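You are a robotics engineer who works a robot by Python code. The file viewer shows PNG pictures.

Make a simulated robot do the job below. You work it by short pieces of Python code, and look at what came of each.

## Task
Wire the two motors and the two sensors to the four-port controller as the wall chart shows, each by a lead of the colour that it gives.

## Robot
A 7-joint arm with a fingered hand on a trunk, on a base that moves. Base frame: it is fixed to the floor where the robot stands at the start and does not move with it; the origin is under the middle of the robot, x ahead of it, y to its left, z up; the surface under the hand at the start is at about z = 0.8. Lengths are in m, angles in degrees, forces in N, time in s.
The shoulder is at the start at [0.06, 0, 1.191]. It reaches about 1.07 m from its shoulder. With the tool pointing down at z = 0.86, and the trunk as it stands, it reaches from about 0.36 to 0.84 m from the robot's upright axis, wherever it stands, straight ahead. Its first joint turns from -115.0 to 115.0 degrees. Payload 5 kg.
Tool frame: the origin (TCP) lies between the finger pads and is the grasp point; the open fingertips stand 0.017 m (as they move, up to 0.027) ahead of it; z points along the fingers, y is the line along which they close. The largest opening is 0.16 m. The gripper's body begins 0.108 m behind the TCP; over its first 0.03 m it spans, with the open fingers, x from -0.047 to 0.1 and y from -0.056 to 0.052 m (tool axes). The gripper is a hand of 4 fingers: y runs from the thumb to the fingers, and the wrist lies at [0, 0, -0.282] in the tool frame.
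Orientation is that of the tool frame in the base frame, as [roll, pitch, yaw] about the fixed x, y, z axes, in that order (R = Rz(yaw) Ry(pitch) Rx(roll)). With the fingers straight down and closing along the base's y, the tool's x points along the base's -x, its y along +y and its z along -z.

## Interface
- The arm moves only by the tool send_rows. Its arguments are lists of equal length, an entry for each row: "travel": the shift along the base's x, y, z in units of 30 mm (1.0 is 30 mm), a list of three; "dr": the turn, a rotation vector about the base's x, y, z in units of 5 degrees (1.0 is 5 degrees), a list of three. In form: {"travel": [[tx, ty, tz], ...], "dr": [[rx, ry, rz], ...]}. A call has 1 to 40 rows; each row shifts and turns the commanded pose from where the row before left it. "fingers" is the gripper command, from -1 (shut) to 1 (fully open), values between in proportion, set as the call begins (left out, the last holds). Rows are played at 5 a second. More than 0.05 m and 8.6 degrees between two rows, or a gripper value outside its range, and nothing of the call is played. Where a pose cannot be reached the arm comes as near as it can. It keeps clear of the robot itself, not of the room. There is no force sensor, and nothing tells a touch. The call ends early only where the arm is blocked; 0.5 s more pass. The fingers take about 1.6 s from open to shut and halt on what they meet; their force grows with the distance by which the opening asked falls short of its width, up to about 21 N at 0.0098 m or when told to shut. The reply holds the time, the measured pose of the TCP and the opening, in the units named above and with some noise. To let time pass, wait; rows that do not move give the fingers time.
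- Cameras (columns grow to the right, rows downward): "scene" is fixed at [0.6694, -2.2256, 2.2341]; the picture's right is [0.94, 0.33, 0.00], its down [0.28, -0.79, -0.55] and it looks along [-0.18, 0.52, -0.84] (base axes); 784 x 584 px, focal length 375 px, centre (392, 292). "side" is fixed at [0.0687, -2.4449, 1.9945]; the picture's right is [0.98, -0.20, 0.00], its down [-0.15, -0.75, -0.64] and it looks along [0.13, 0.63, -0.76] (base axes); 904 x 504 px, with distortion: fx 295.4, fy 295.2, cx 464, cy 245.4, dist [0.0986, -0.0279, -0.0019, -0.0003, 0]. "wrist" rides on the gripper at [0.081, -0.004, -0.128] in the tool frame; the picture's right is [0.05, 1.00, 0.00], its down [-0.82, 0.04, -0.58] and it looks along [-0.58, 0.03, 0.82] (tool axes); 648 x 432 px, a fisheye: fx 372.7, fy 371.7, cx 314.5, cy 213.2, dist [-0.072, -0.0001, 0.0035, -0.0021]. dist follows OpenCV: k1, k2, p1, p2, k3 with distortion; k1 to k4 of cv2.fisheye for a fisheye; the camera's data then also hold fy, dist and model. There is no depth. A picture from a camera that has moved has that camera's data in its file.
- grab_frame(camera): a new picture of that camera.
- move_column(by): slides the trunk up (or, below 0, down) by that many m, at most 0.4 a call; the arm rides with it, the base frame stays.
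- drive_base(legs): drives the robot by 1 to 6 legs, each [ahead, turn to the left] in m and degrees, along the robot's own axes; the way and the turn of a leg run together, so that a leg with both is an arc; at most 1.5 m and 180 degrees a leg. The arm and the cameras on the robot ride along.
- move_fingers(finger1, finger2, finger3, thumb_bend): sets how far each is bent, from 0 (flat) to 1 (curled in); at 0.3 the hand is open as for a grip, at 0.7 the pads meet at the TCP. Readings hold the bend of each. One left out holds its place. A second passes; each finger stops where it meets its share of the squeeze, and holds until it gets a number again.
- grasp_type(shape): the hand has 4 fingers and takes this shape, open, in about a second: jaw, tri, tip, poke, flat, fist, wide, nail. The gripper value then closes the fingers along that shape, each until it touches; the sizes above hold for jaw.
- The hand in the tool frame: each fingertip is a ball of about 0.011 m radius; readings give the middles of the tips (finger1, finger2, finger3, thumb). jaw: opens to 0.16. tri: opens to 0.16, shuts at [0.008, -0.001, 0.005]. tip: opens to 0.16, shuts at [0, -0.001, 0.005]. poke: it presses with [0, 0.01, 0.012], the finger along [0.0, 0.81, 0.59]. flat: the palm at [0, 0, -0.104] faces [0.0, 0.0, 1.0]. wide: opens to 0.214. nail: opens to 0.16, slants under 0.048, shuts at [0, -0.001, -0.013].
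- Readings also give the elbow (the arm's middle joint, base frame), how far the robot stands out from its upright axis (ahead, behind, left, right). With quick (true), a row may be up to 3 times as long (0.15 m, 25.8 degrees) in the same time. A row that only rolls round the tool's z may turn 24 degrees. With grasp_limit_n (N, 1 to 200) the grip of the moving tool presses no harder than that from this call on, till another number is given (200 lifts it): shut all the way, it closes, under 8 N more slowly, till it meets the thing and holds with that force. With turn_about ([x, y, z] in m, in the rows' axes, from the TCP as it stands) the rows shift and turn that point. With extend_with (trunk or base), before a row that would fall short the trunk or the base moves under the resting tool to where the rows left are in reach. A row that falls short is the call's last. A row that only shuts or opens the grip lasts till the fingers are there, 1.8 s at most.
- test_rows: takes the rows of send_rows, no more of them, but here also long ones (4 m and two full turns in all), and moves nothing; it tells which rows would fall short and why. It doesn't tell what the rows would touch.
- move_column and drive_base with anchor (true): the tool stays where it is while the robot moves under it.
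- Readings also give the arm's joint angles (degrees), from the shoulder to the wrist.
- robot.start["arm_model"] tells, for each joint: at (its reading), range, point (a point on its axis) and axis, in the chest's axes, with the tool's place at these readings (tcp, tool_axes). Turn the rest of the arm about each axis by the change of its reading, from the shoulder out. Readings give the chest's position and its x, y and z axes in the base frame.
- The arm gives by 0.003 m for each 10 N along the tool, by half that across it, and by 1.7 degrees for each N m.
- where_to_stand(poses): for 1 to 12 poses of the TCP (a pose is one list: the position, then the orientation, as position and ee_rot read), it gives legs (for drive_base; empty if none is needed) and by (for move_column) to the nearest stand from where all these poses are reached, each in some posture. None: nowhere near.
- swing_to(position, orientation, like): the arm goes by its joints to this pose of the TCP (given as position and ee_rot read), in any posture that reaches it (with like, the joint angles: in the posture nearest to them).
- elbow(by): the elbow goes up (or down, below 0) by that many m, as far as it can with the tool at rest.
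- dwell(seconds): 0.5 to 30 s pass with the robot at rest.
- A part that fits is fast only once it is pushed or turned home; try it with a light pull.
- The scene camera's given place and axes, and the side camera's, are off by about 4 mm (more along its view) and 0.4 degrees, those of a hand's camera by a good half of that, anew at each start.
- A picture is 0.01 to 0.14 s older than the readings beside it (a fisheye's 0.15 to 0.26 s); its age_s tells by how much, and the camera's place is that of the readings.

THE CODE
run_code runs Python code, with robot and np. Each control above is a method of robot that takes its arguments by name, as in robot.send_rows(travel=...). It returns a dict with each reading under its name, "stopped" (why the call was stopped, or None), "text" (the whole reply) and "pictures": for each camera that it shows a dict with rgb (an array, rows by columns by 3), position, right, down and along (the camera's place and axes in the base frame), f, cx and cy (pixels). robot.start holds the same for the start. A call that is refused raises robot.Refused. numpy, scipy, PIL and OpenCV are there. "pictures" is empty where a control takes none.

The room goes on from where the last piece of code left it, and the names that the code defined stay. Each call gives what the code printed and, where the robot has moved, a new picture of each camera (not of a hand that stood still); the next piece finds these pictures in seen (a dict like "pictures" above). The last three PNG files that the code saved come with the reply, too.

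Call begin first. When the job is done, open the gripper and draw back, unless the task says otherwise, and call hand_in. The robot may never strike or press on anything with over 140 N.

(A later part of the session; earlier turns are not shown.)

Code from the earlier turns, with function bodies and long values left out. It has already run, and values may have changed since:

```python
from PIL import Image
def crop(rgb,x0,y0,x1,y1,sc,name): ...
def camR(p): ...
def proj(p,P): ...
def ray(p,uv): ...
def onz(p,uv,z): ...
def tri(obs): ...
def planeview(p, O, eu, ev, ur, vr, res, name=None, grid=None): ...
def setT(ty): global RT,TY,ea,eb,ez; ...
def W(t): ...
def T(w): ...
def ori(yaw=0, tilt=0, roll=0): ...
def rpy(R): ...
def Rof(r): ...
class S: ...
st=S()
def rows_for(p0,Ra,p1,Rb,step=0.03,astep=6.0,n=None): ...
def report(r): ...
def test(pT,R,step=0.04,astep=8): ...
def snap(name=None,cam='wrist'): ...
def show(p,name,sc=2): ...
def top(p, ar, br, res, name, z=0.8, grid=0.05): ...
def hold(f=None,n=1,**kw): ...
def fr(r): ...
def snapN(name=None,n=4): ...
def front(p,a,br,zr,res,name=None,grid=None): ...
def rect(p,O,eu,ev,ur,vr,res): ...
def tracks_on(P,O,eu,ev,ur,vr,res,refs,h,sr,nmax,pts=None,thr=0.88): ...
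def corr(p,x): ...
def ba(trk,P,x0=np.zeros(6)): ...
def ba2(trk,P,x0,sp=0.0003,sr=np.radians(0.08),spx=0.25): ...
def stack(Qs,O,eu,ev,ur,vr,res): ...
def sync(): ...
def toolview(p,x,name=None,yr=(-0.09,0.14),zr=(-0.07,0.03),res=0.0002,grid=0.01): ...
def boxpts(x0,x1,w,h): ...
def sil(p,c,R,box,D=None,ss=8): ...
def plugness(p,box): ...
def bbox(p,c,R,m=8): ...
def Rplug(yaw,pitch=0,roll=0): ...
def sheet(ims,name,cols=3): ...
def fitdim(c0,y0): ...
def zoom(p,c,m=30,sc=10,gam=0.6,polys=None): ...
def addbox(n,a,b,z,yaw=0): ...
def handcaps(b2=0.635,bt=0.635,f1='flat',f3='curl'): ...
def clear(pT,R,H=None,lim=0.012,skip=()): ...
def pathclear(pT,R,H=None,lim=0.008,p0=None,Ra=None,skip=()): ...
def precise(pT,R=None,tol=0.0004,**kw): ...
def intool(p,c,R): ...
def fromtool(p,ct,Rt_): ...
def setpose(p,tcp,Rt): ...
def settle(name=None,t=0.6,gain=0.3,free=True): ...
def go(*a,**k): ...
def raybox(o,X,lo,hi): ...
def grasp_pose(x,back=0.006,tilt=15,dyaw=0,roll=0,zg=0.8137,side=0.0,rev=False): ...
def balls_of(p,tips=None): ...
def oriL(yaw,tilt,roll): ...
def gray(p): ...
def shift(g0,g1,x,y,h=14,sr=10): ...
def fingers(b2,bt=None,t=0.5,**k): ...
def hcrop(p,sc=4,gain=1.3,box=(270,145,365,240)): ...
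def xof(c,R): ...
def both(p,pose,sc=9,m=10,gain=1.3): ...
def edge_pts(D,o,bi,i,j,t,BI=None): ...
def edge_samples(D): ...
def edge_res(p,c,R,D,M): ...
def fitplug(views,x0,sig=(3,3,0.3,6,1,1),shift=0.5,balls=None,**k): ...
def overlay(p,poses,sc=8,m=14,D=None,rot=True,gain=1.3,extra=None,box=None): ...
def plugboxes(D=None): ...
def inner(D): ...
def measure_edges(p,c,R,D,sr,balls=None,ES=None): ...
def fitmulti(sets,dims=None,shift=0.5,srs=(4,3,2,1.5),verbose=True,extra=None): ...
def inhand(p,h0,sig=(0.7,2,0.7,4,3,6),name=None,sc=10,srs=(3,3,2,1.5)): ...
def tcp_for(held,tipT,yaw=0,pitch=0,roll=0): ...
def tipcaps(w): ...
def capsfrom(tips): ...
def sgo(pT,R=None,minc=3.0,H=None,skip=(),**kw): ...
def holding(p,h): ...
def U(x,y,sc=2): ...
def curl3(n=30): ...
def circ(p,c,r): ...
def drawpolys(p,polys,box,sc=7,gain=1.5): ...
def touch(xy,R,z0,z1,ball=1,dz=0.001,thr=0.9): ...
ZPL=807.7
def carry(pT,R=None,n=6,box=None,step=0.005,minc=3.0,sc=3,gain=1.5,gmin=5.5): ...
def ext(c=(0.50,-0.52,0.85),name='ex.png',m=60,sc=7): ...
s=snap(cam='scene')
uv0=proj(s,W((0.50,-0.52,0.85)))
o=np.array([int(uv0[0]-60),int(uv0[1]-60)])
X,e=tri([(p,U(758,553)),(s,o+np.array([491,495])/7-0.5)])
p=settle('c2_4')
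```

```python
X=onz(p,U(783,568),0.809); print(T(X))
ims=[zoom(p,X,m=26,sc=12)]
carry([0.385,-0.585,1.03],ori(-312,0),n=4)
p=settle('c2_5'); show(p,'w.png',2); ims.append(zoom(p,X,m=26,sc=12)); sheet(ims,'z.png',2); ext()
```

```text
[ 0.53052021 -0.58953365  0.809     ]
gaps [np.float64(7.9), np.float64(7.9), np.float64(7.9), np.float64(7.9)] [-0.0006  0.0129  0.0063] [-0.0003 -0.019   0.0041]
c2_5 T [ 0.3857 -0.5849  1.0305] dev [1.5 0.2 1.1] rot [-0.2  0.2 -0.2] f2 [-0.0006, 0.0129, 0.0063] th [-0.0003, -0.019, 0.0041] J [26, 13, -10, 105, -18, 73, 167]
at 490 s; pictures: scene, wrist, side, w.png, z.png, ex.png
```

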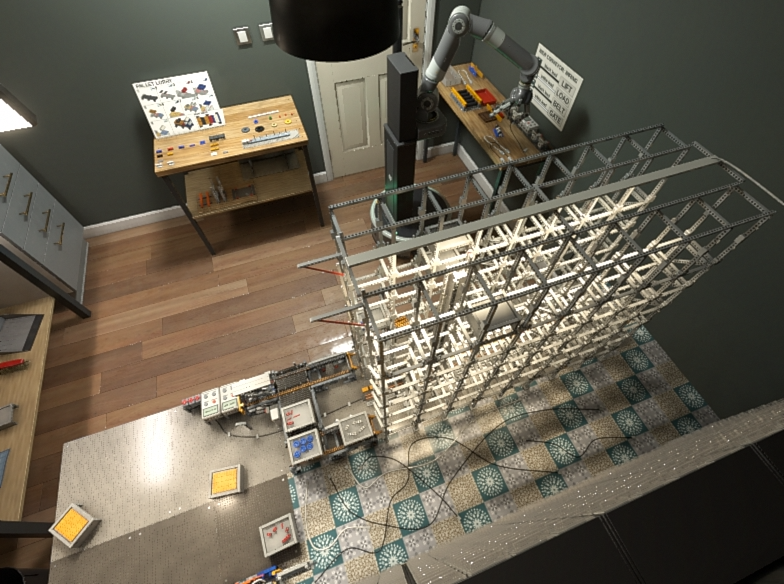

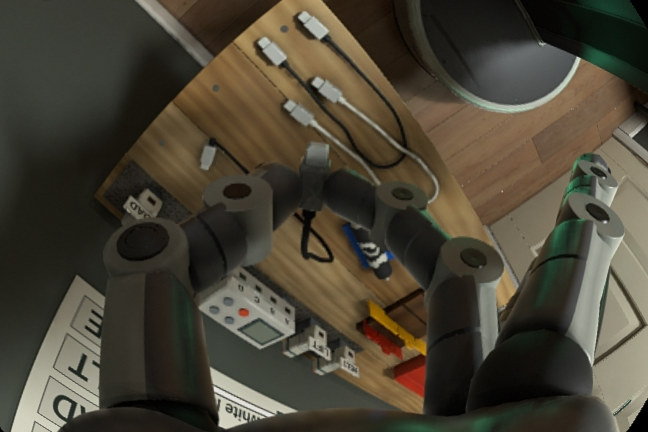

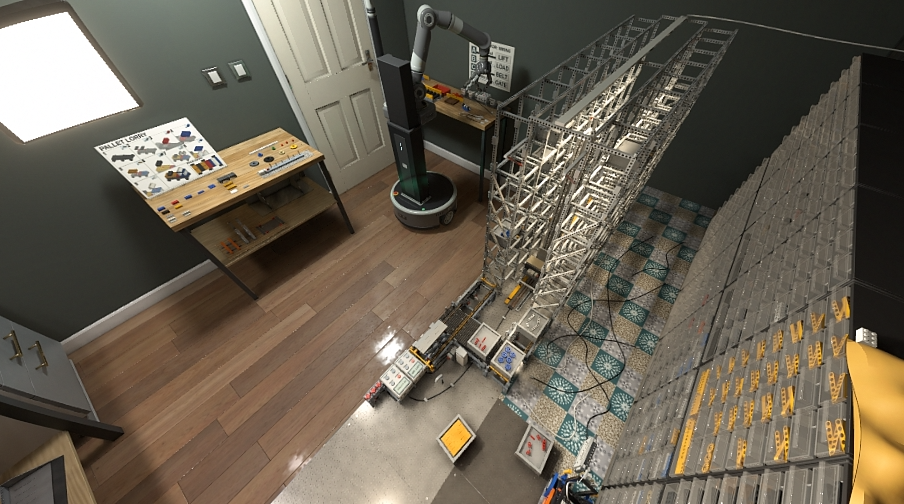

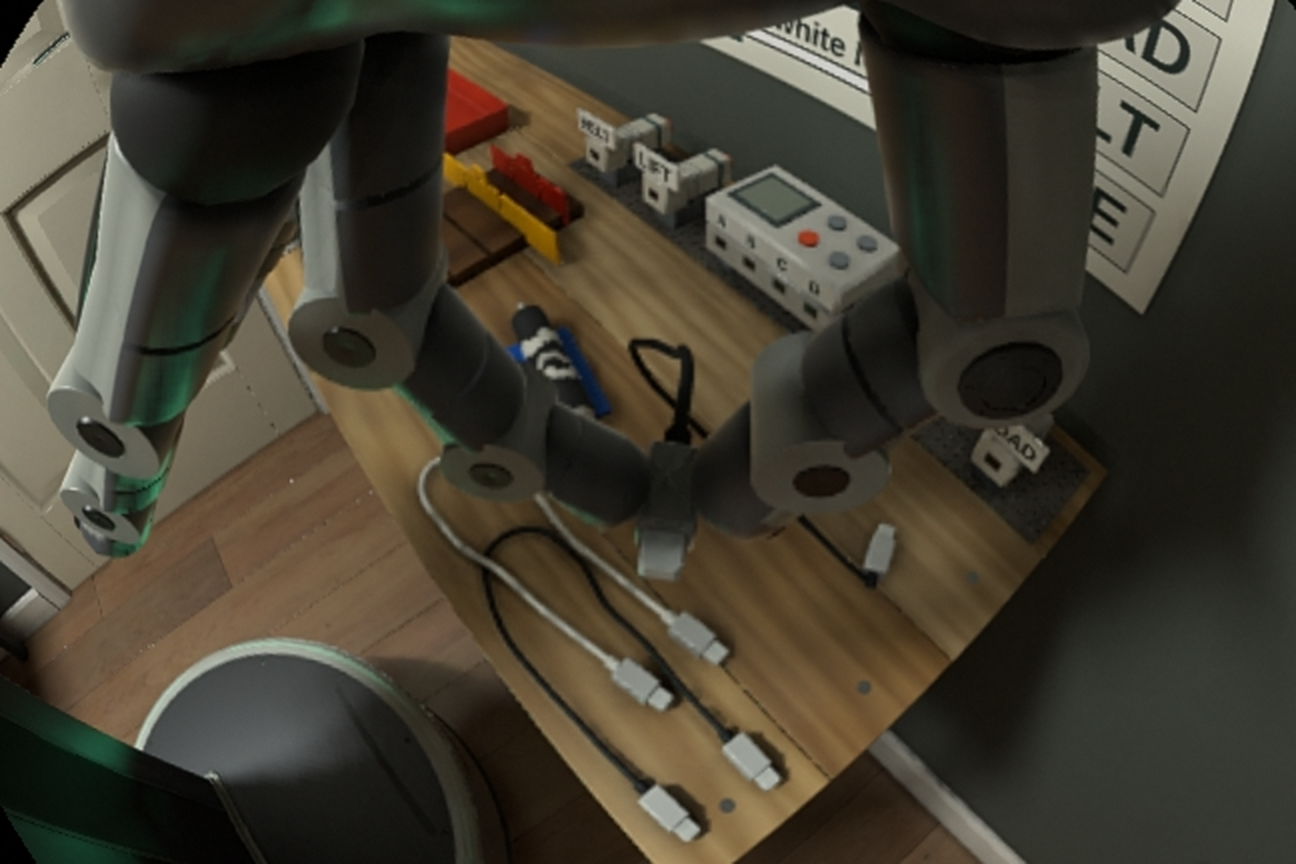

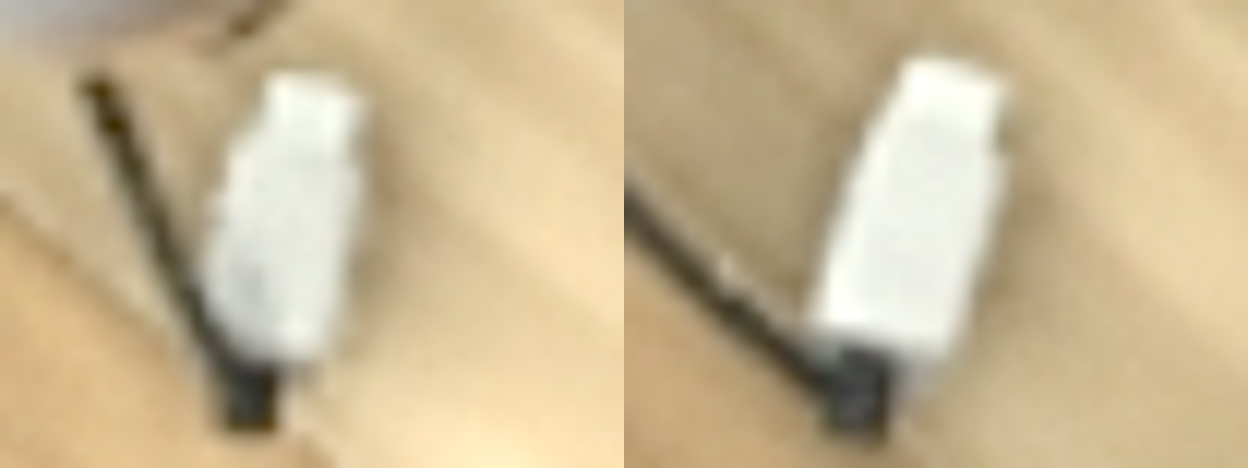

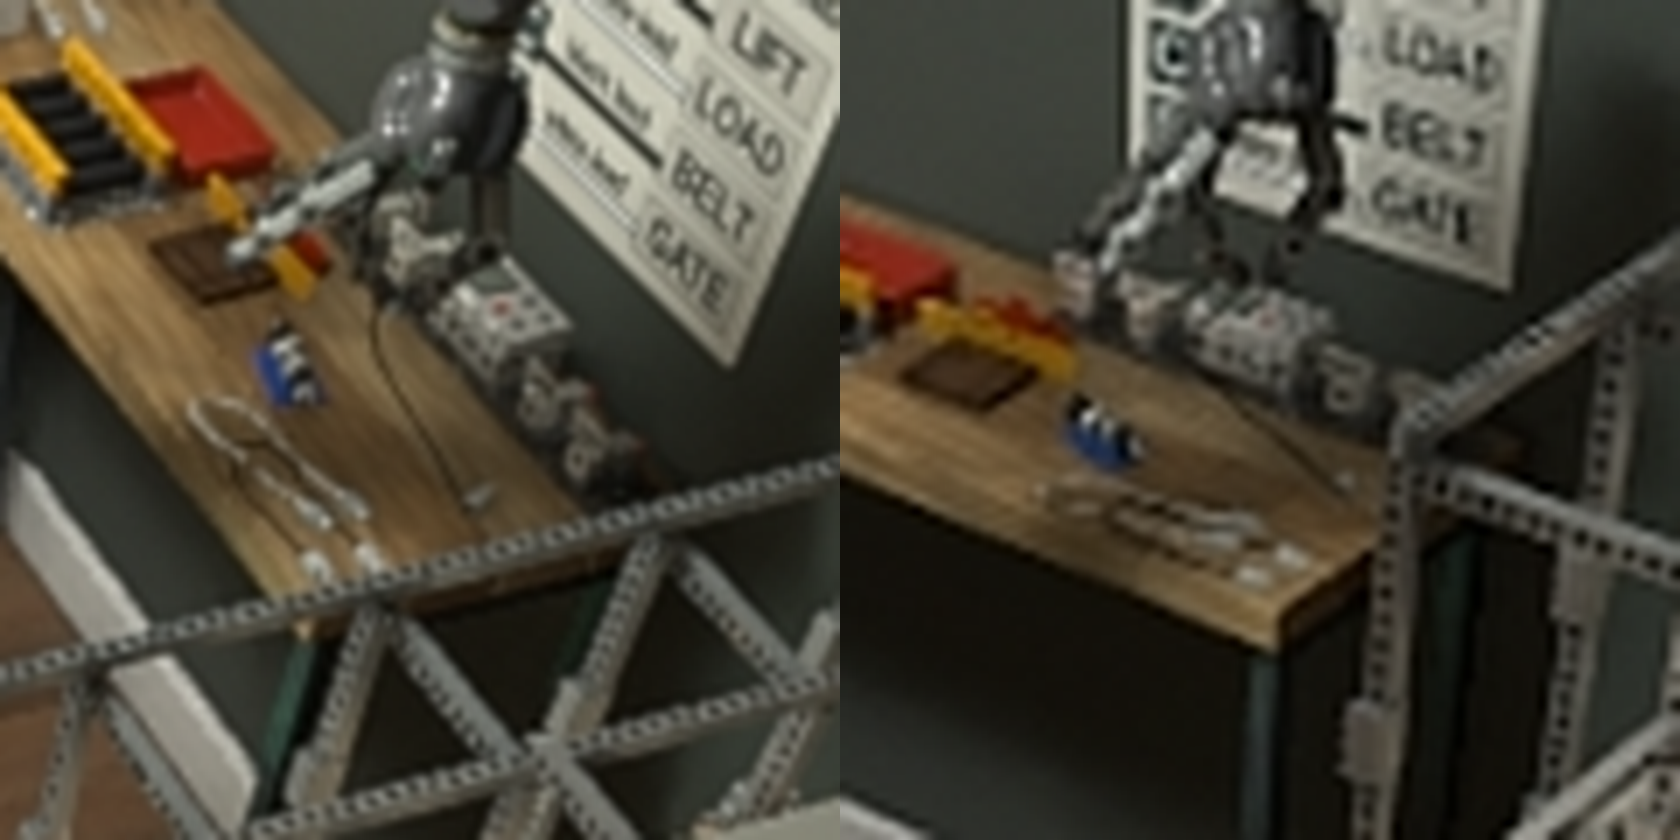

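```python
carry([0.385,-0.60,0.94],ori(-295,0),n=4)
p=settle('c2_6'); show(p,'w0.png',2)
carry([0.44,-0.625,0.865],ori(-268,0),n=5)
p=settle('c2_7'); show(p,'w.png',2); ext()
```

```text
gaps [np.float64(7.9), np.float64(7.9), np.float64(7.9), np.float64(7.9)] [-0.0006  0.0129  0.0063] [-0.0003 -0.019   0.0041]
c2_6 T [ 0.3852 -0.6     0.9406] dev [ 0.4 -0.   1.3] rot [-0.5 -0.2 -0.1] f2 [-0.0006, 0.0129, 0.0063] th [-0.0003, -0.019, 0.0041] J [32, 20, -5, 110, -14, 58, 153]
gaps [np.float64(7.9), np.float64(7.9), np.float64(7.9), np.float64(7.9), np.float64(7.9)] [-0.0006  0.0129  0.0063] [-0.0003 -0.019   0.0041]
c2_7 T [ 0.4402 -0.6247  0.8651] dev [0.4 0.7 0.1] rot [-0.3  0.1 -0.3] f2 [-0.0006, 0.0129, 0.0063] th [-0.0003, -0.019, 0.0041] J [35, 34, 0, 101, -14, 53, 131]
at 503 s; pictures: scene, wrist, side, w0.png, w.png, ex.png
```

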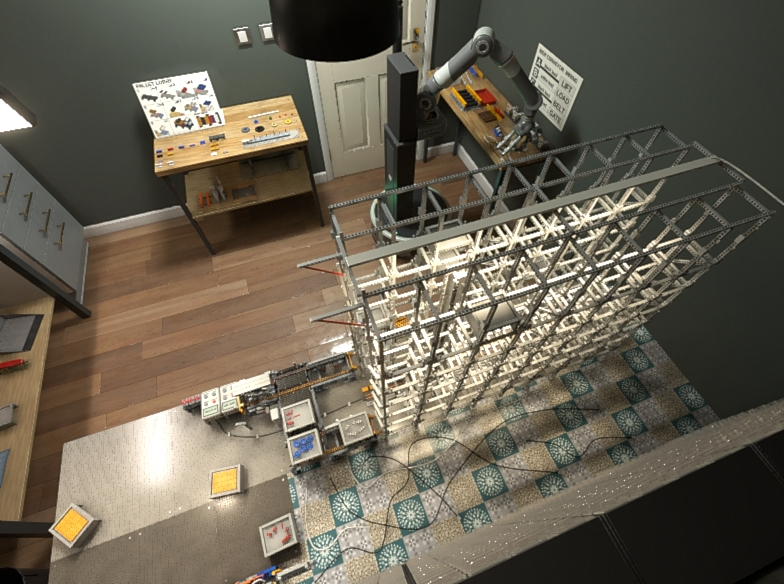

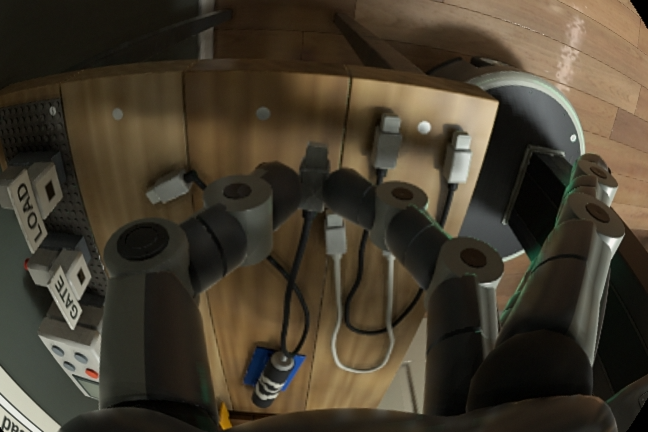

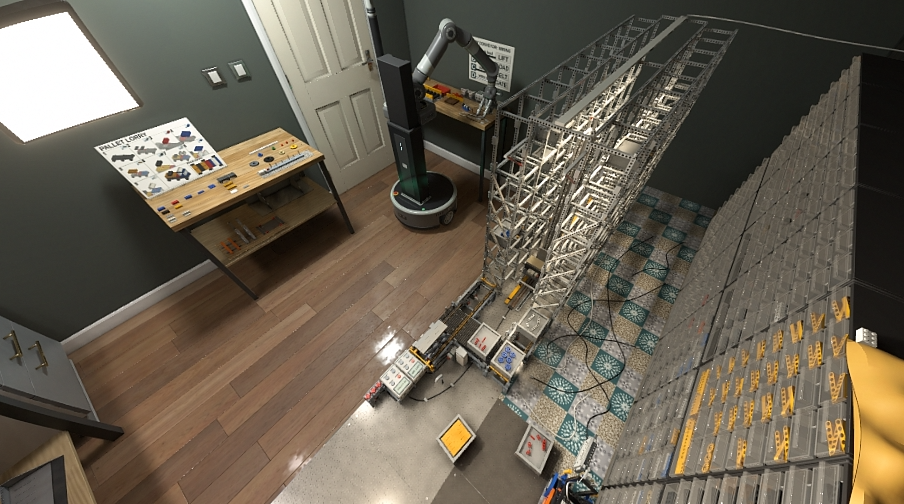

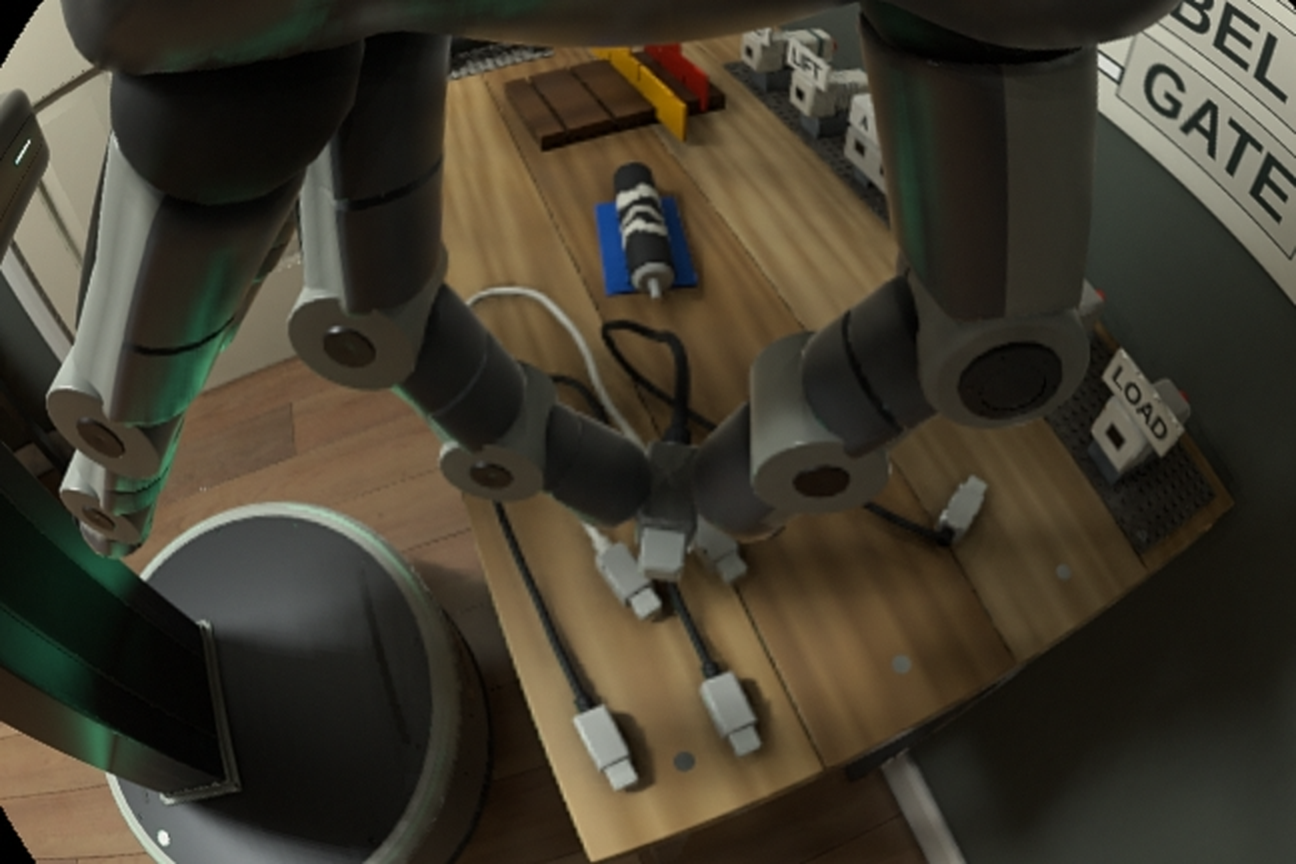

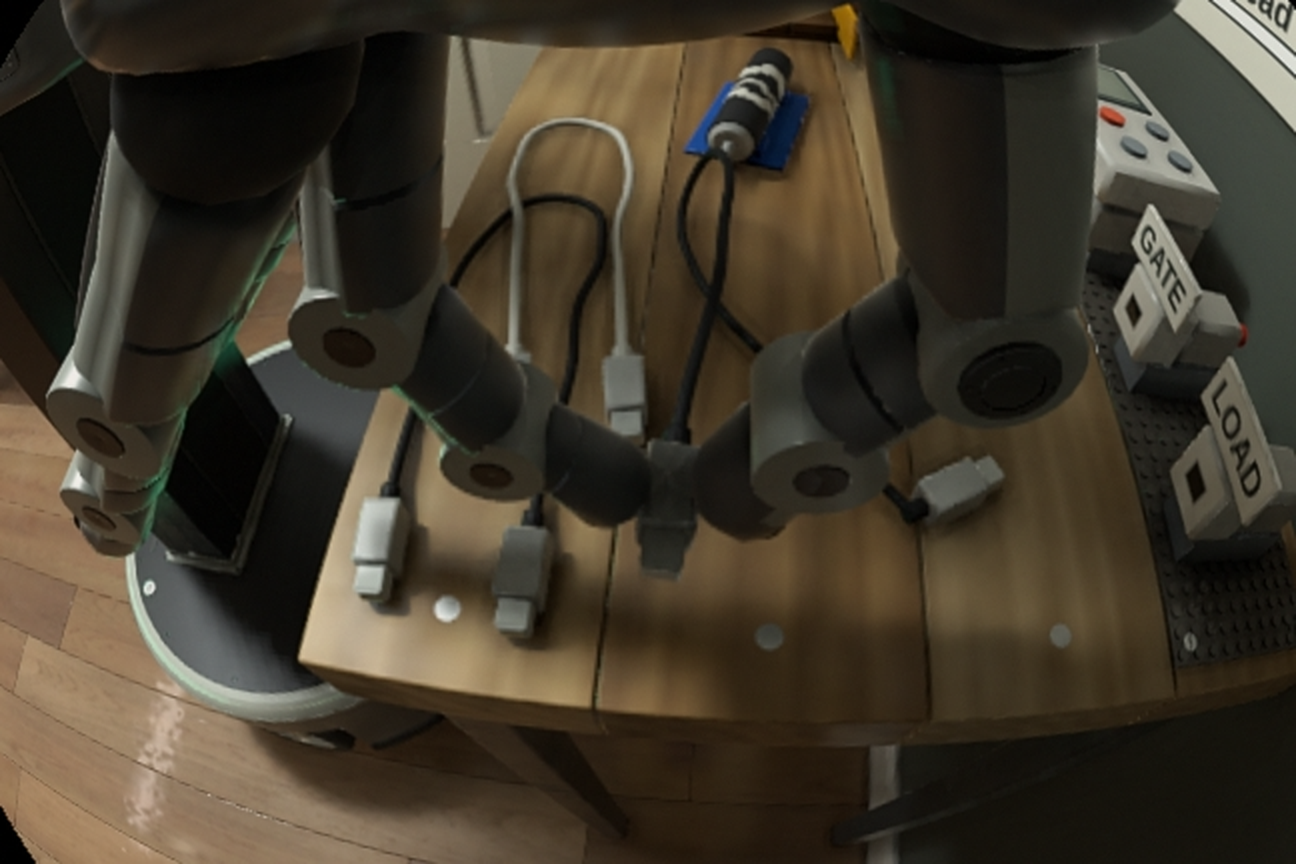

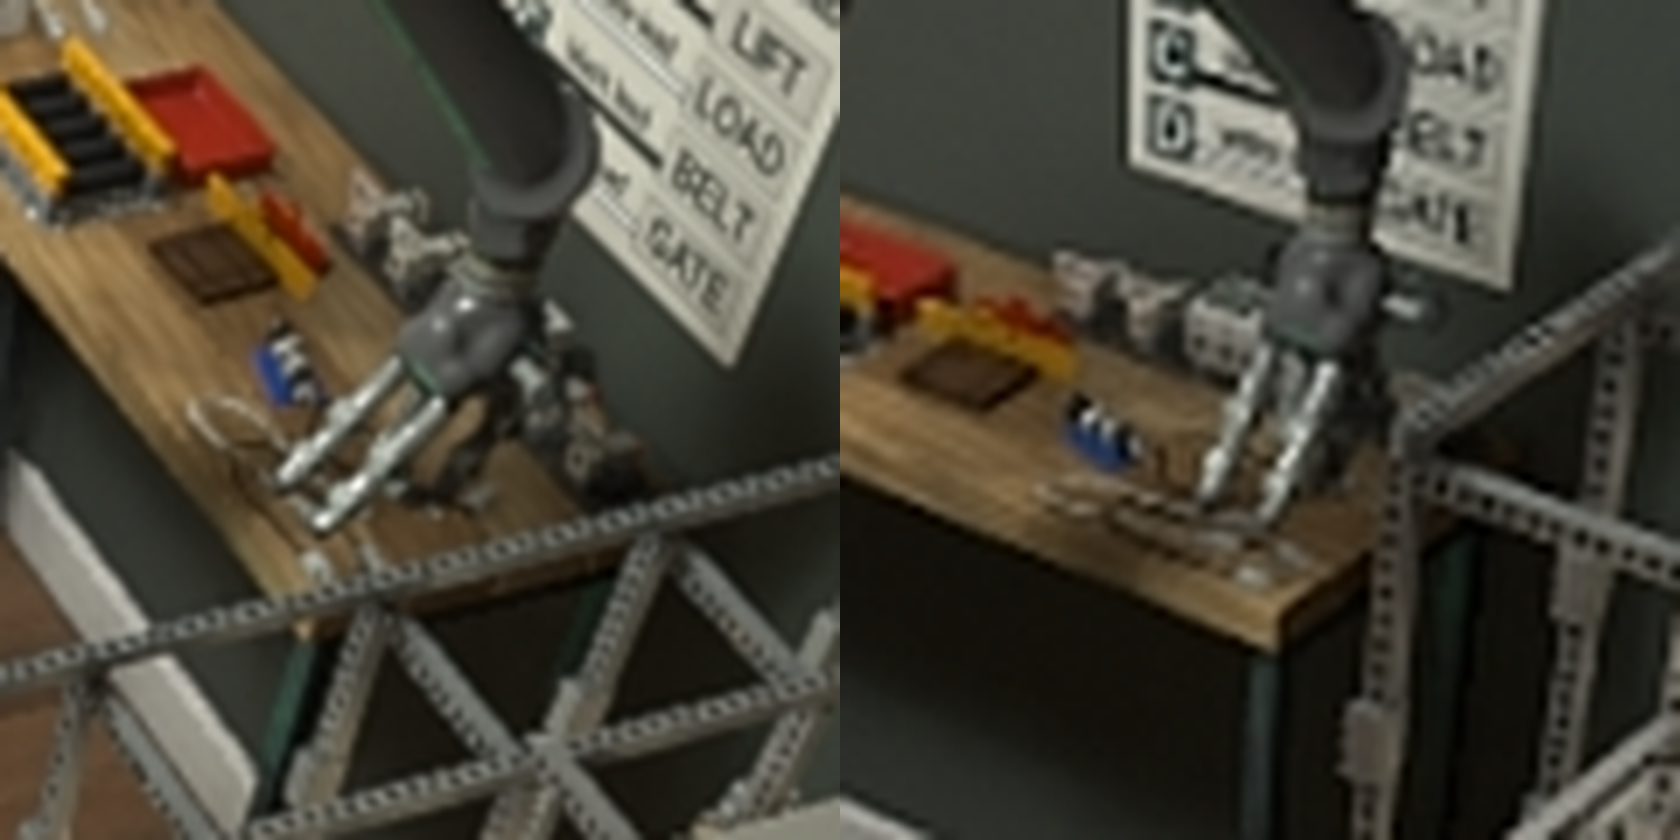

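```python
carry([0.457,-0.625,0.830],ori(-264,0),n=3)
p=settle('c2_8')
carry([0.457,-0.625,0.8195],ori(-264,0),n=2,minc=-1.5,step=0.003)
p=settle('c2_9'); ims=[hcrop(p,4,1.5,(250,110,385,240))]
r=robot.move_fingers(finger2=0.64,thumb_bend=0.62); st.last=r; fr(r)
p=settle('c2_10'); ims.append(hcrop(p,4,1.5,(250,110,385,240)))
sheet(ims,'z.png',2); show(p,'w.png',2)
```

```text
gaps [np.float64(7.9), np.float64(7.9), np.float64(7.9)] [-0.0006  0.0129  0.0063] [-0.0003 -0.019   0.0041]
c2_8 T [ 0.4577 -0.625   0.8291] dev [ 1.3 -0.  -1.8] rot [-0.2  0.   0.1] f2 [-0.0006, 0.0129, 0.0063] th [-0.0003, -0.019, 0.0041] J [36, 38, 2, 98, -16, 50, 130]
clear {'f2/table': 0.2, 'th/table': 0.4}
gaps [np.float64(7.9), np.float64(7.9)] [-0.0006  0.0129  0.0063] [-0.0003 -0.019   0.0041]
c2_9 T [ 0.4577 -0.6247  0.8194] dev [ 1.4  0.7 -0.1] rot [-0.2  0.1  0.1] f2 [-0.0006, 0.0129, 0.0063] th [-0.0003, -0.019, 0.0041] J [36, 40, 2, 98, -15, 49, 130]
w 0.1427 bend [0.02, 0.65, 0.0, 0.62] tips [[0.0301, 0.1247, -0.0164], [0.0002, 0.0209, 0.0056], [-0.0298, 0.1258, -0.0144], [-0.0002, -0.0279, 0.004]] None
c2_10 T [ 0.4579 -0.6245  0.8193] dev [ 1.   0.5 -0.3] rot [-0.1  0.   0. ] f2 [0.0007, 0.023, 0.0052] th [-0.0002, -0.0279, 0.004] J [36, 40, 2, 98, -15, 49, 130]
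at 511 s; pictures: scene, wrist, side, z.png, w.png
```

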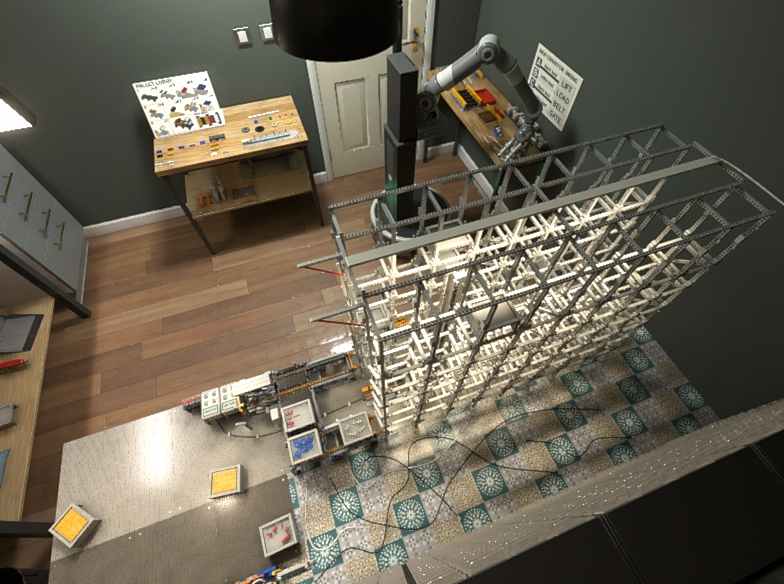

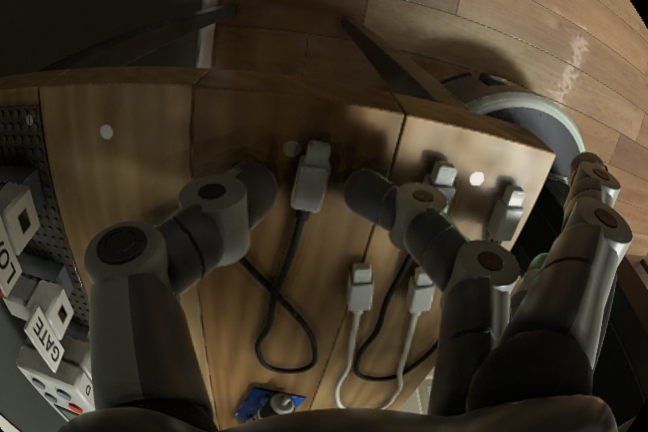

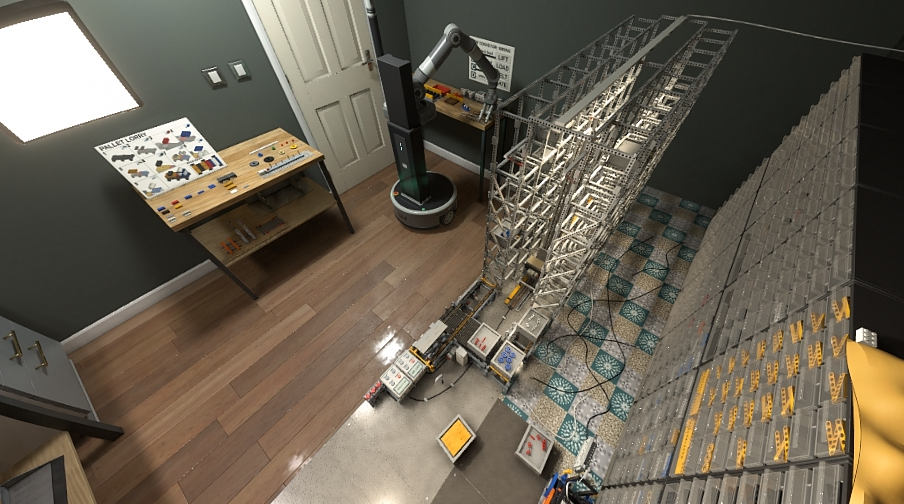

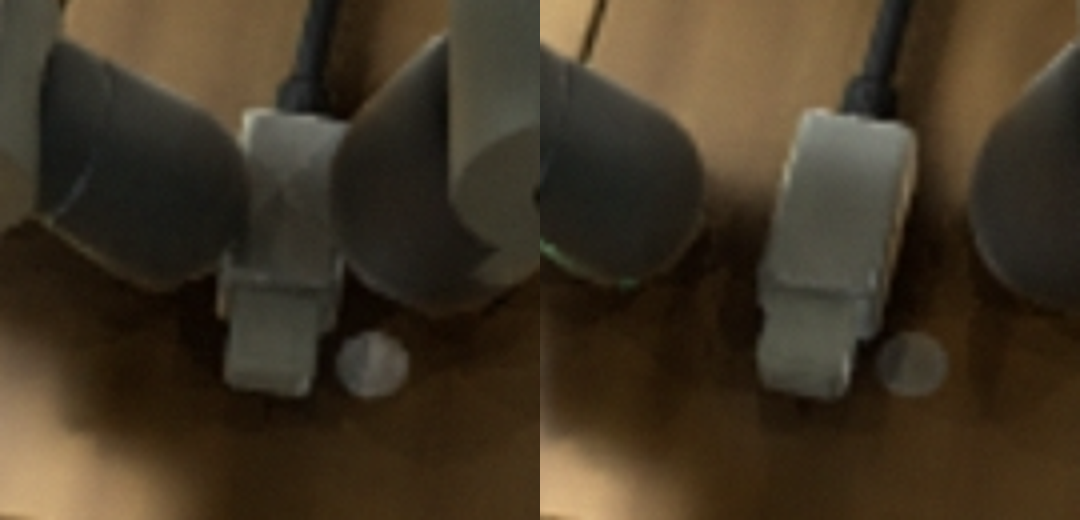

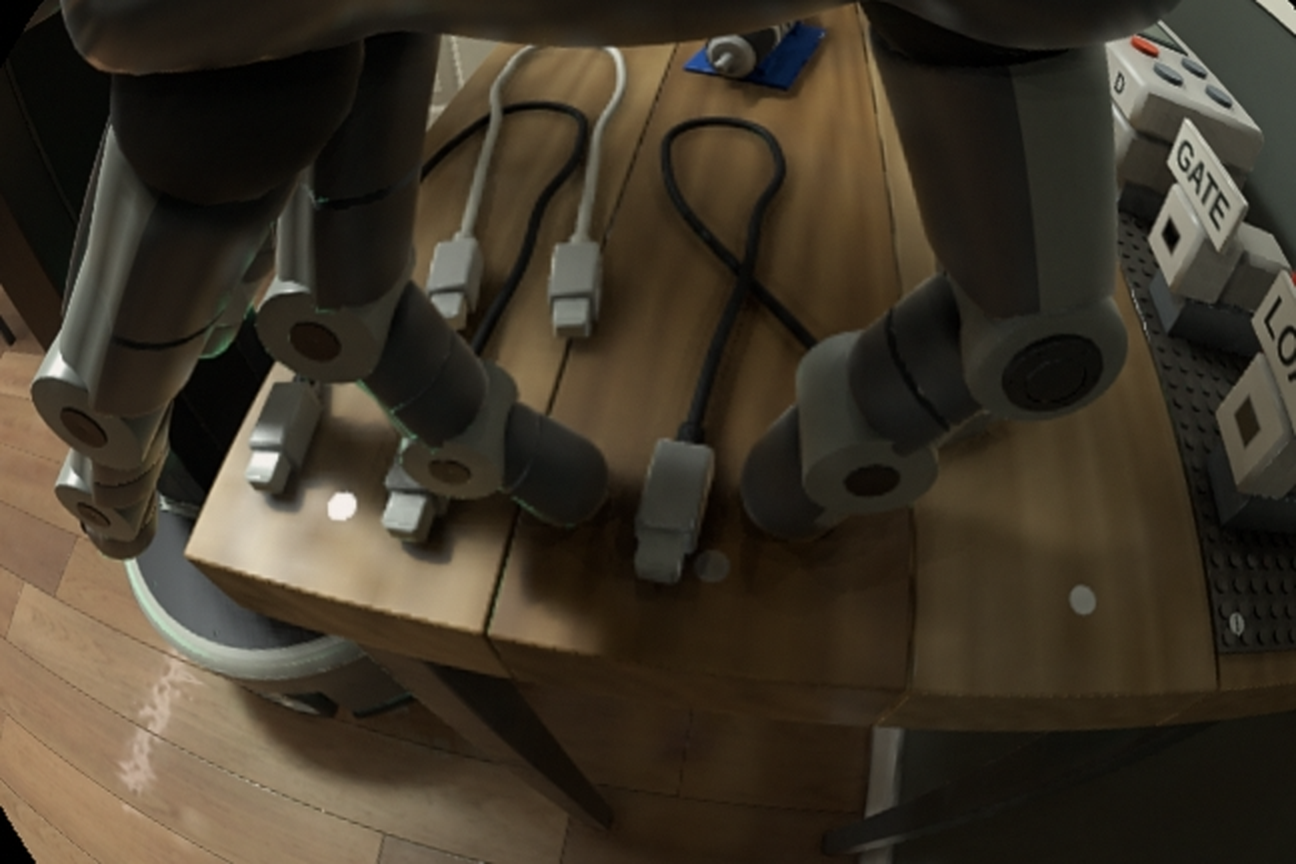

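```python
sgo([0.457,-0.625,0.85],minc=-1,step=0.01)
sgo([0.47,-0.60,0.95],step=0.03)
r=robot.grasp_type(shape='tip'); st.last=r
r=hold(-0.70,4); fr(r)
for y in (-190,-120,-60):
    sgo([0.48,-0.59,0.95],ori(y,0),astep=8)
sgo([0.50,-0.575,0.88],ori(-40,5),astep=8)
pa=settle('p2a')
sgo([0.515,-0.595,0.862],ori(15,10),astep=8)
pb=settle('p2b'); show(pb,'w.png',2); show(pa,'w0.png',2)
```

```text
clear {'f2/table': 1.3, 'th/table': 0.5}
w 0.0239 bend [0.02, 0.64, 0.01, 0.64] tips [[0.0309, 0.124, -0.0143], [0.0, 0.0226, 0.0062], [-0.0295, 0.1249, -0.0143], [-0.0003, -0.0254, 0.0044]] None
p2a T [ 0.4998 -0.575   0.8801] dev [-0.5  0.   0.2] rot [-0.   0.   0.1] f2 [0.0, 0.0226, 0.0062] th [-0.0003, -0.0254, 0.0044] J [58, 40, 42, 100, -52, 58, -64]
p2b T [ 0.5158 -0.5951  0.8617] dev [ 1.6 -0.3 -0.6] rot [-0.1 -0.1  0.1] f2 [0.0, 0.0226, 0.0062] th [-0.0003, -0.0254, 0.0044] J [70, 49, 53, 98, -58, 56, -120]
at 528 s; pictures: scene, wrist, side, w.png, w0.png
```

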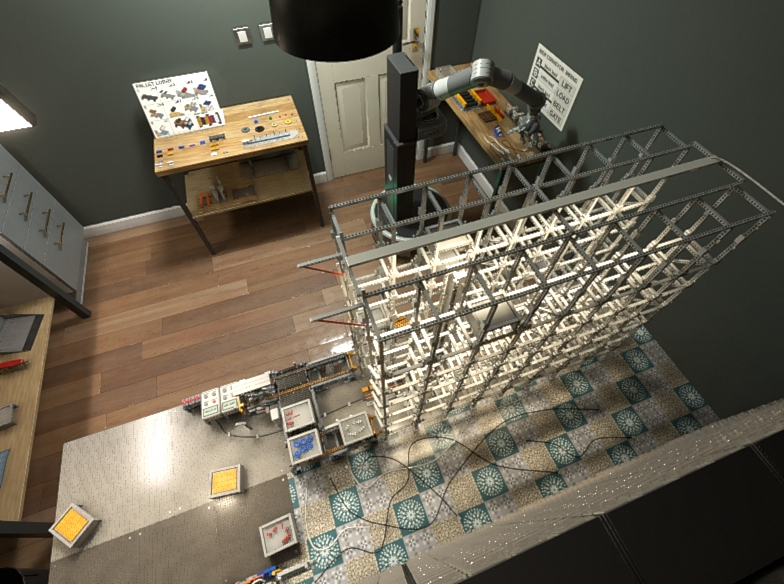

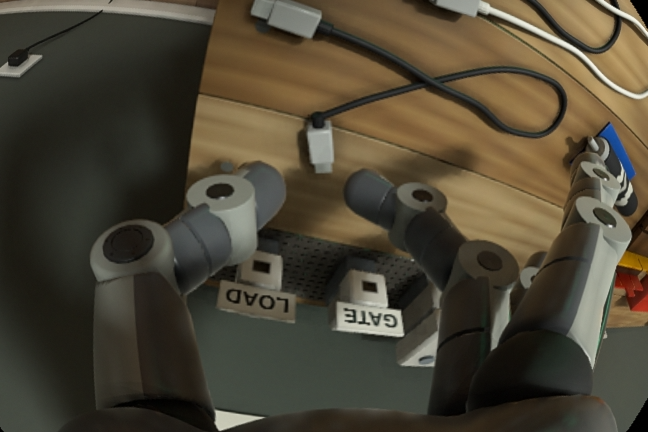

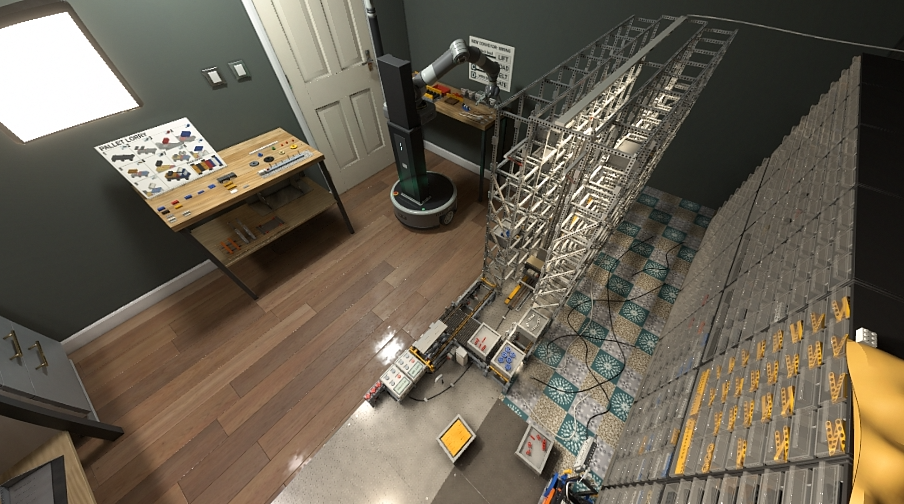

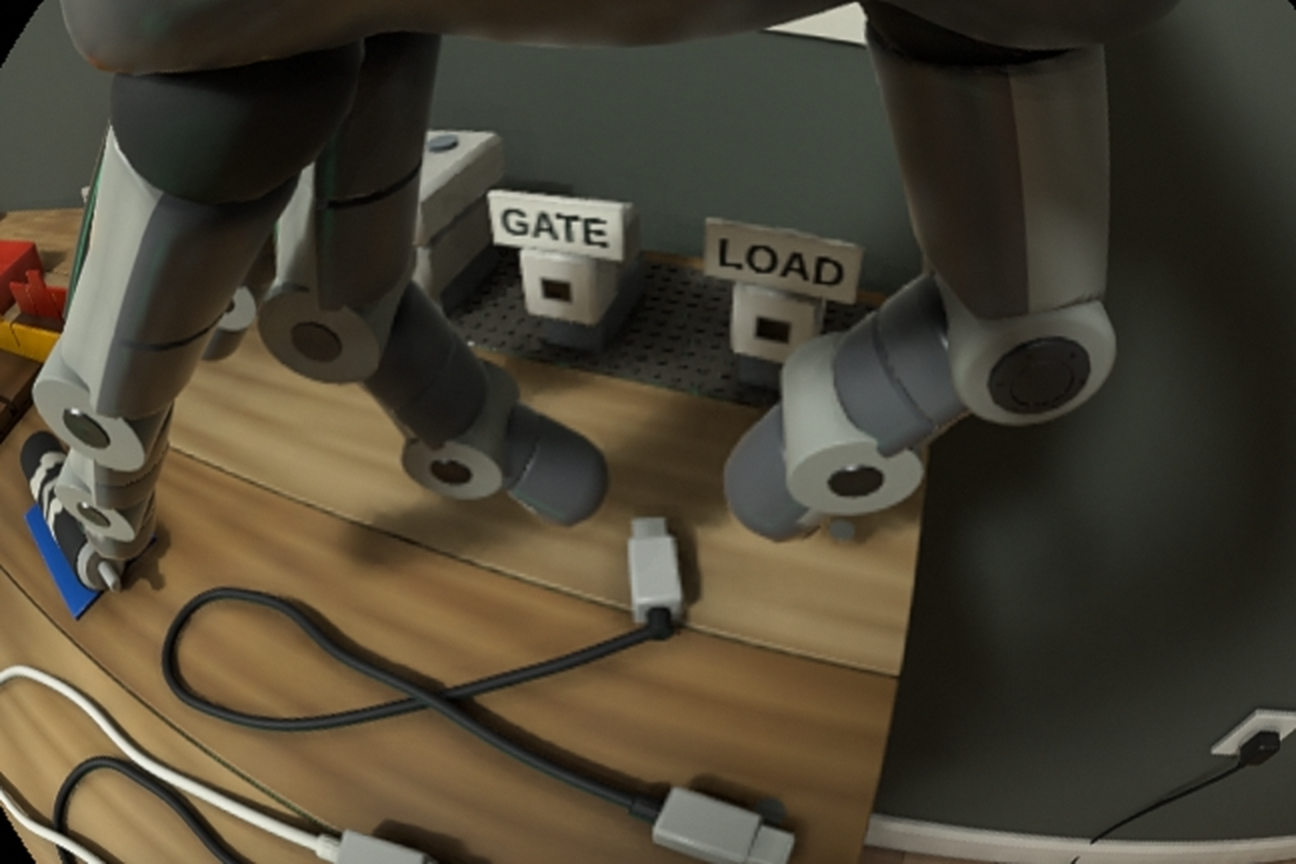

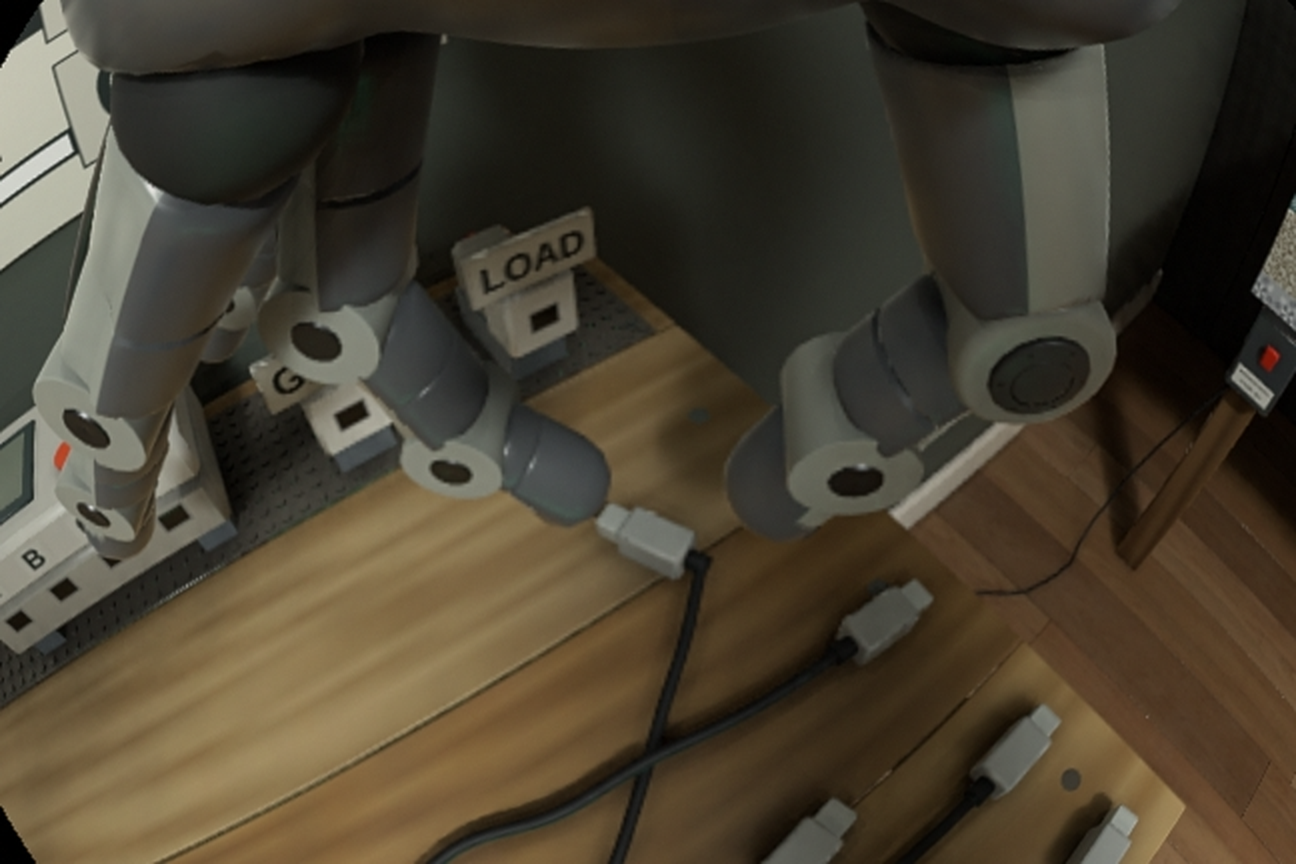

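```python
print(st.last.get('elbow'))
X,e=tri([(pa,U(656,541)),(pb,U(655,572))]); print(T(X),e)
c=T(onz(pb,U(655,578),0.8077))*1000; print(c)
x=fitplug([pa,pb],[c[0],c[1],ZPL,20,0,0],sig=(3,3,0.5,8,2,8))
sheet(both(pa,fitplug.poses[0][:2],sc=9)+both(pb,fitplug.poses[1][:2],sc=9),'z.png',2)
```

```text
[0.4692, -0.3822, 1.3265]
[ 0.52435053 -0.5891874   0.81000226] [array([0.4, 1.2]), array([ 0.6, -1.2])]
[ 524.85698803 -589.3690803   807.7       ]
fit [ 524.12 -589.36  807.84   23.62    0.24   -0.35] sd [0.45 0.37 0.42 0.25 0.78 0.66] n 51 med 0.17
at 528 s; pictures: z.png
```

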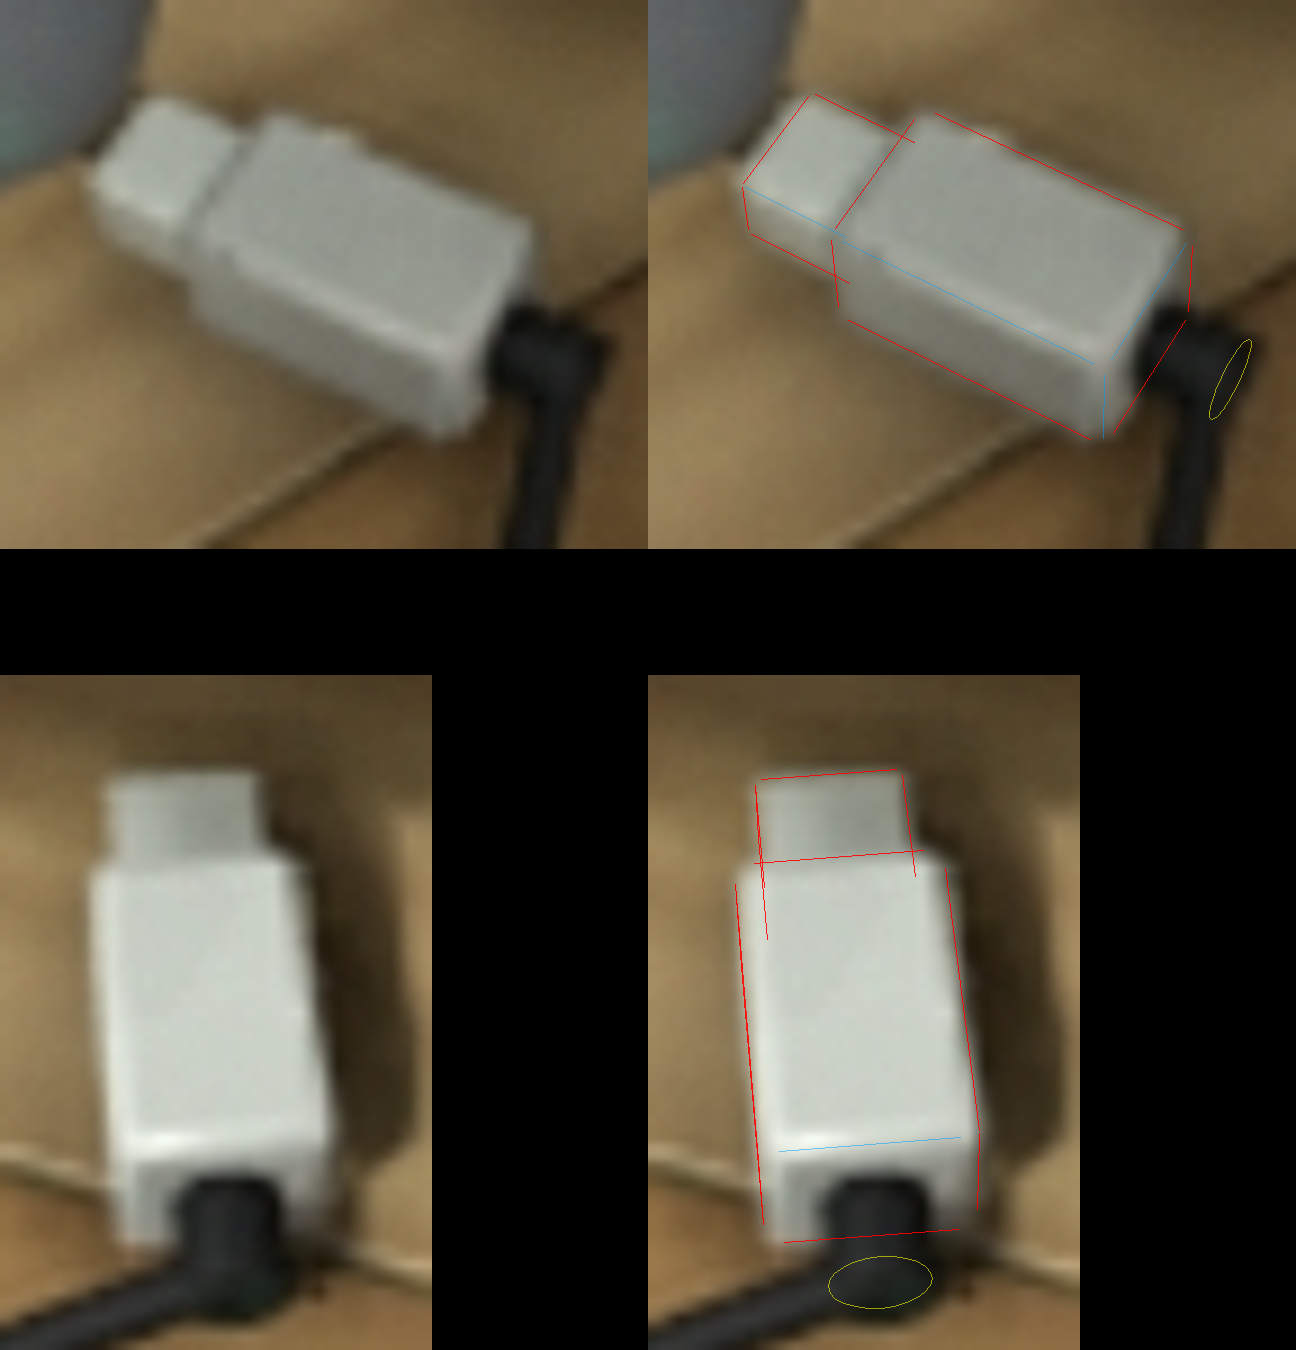

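```python
def hover(x,back=0.004,tilt=20,dyaw=0,roll=0,zg=0.8138,side=0.001,h=0.014,rev=False,minc=3.0):
    g,R=grasp_pose(x,back=back,tilt=tilt,dyaw=dyaw,roll=roll,zg=zg,side=side,rev=rev)
    sgo(g+[0,0,h],R,step=0.015,astep=5,minc=minc); p=settle('hov')
    x2=fitplug([p],[x[0],x[1],ZPL,x[3],0,0],sig=(2,2,0.05,3,0.05,0.05),shift=0.01,balls=balls_of(p))
    return x2,p
def descend(x,back=0.004,tilt=20,dyaw=0,roll=0,zg=0.8138,side=0.001,rev=False,minc=-1.5):
    g,R=grasp_pose(x,back=back,tilt=tilt,dyaw=dyaw,roll=roll,zg=zg,side=side,rev=rev)
    sgo(g+[0,0,0.005],R,step=0.005,minc=minc); sgo(g,R,step=0.0025,minc=minc); p=settle('dn',gain=0)
    x2=fitplug([p],[x[0],x[1],ZPL,x[3],0,0],sig=(2,2,0.05,3,0.05,0.05),shift=0.01,balls=balls_of(p))
    return x2,p
x2,p=hover(x); ims=both(p,fitplug.poses[0][:2],sc=8)
xm=(x+x2)/2
x3,p=descend(xm); ims+=both(p,fitplug.poses[0][:2],sc=8)
h=intool(p,*fitplug.poses[0][:2]); print(h[0]*1000)
sheet(ims,'z.png',4); show(p,'w.png',2)
```

```text
hov T [ 0.5183 -0.5906  0.8328] dev [-0.3  0.2  0.6] rot [-0.   0.2 -0.2] f2 [0.0, 0.0226, 0.0062] th [-0.0003, -0.0254, 0.0044] J [77, 55, 57, 102, -57, 44, -127]
fit [ 524.12 -589.4   807.71   23.93    0.     -0.  ] sd [0.18 0.09 0.05 0.27 0.05 0.05] n 29 med 0.48
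clear {'f2/table': 4.7, 'th/table': 4.4}
clear {'f2/table': -0.3, 'th/table': -0.6}
dn T [ 0.5188 -0.5911  0.819 ] dev [ 0.5 -0.6  1. ] rot [ 0.1 -0.3  0.2] f2 [0.0, 0.0226, 0.0062] th [-0.0002, -0.0242, 0.0041] J [77, 56, 56, 102, -57, 42, -127]
fit [ 522.83 -589.69  807.7    23.52    0.      0.  ] sd [0.19 0.09 0.05 0.27 0.05 0.05] n 26 med 0.29
[-0.09857665 -0.38456799 12.07414445]
at 532 s; pictures: scene, wrist, side, z.png, w.png
```

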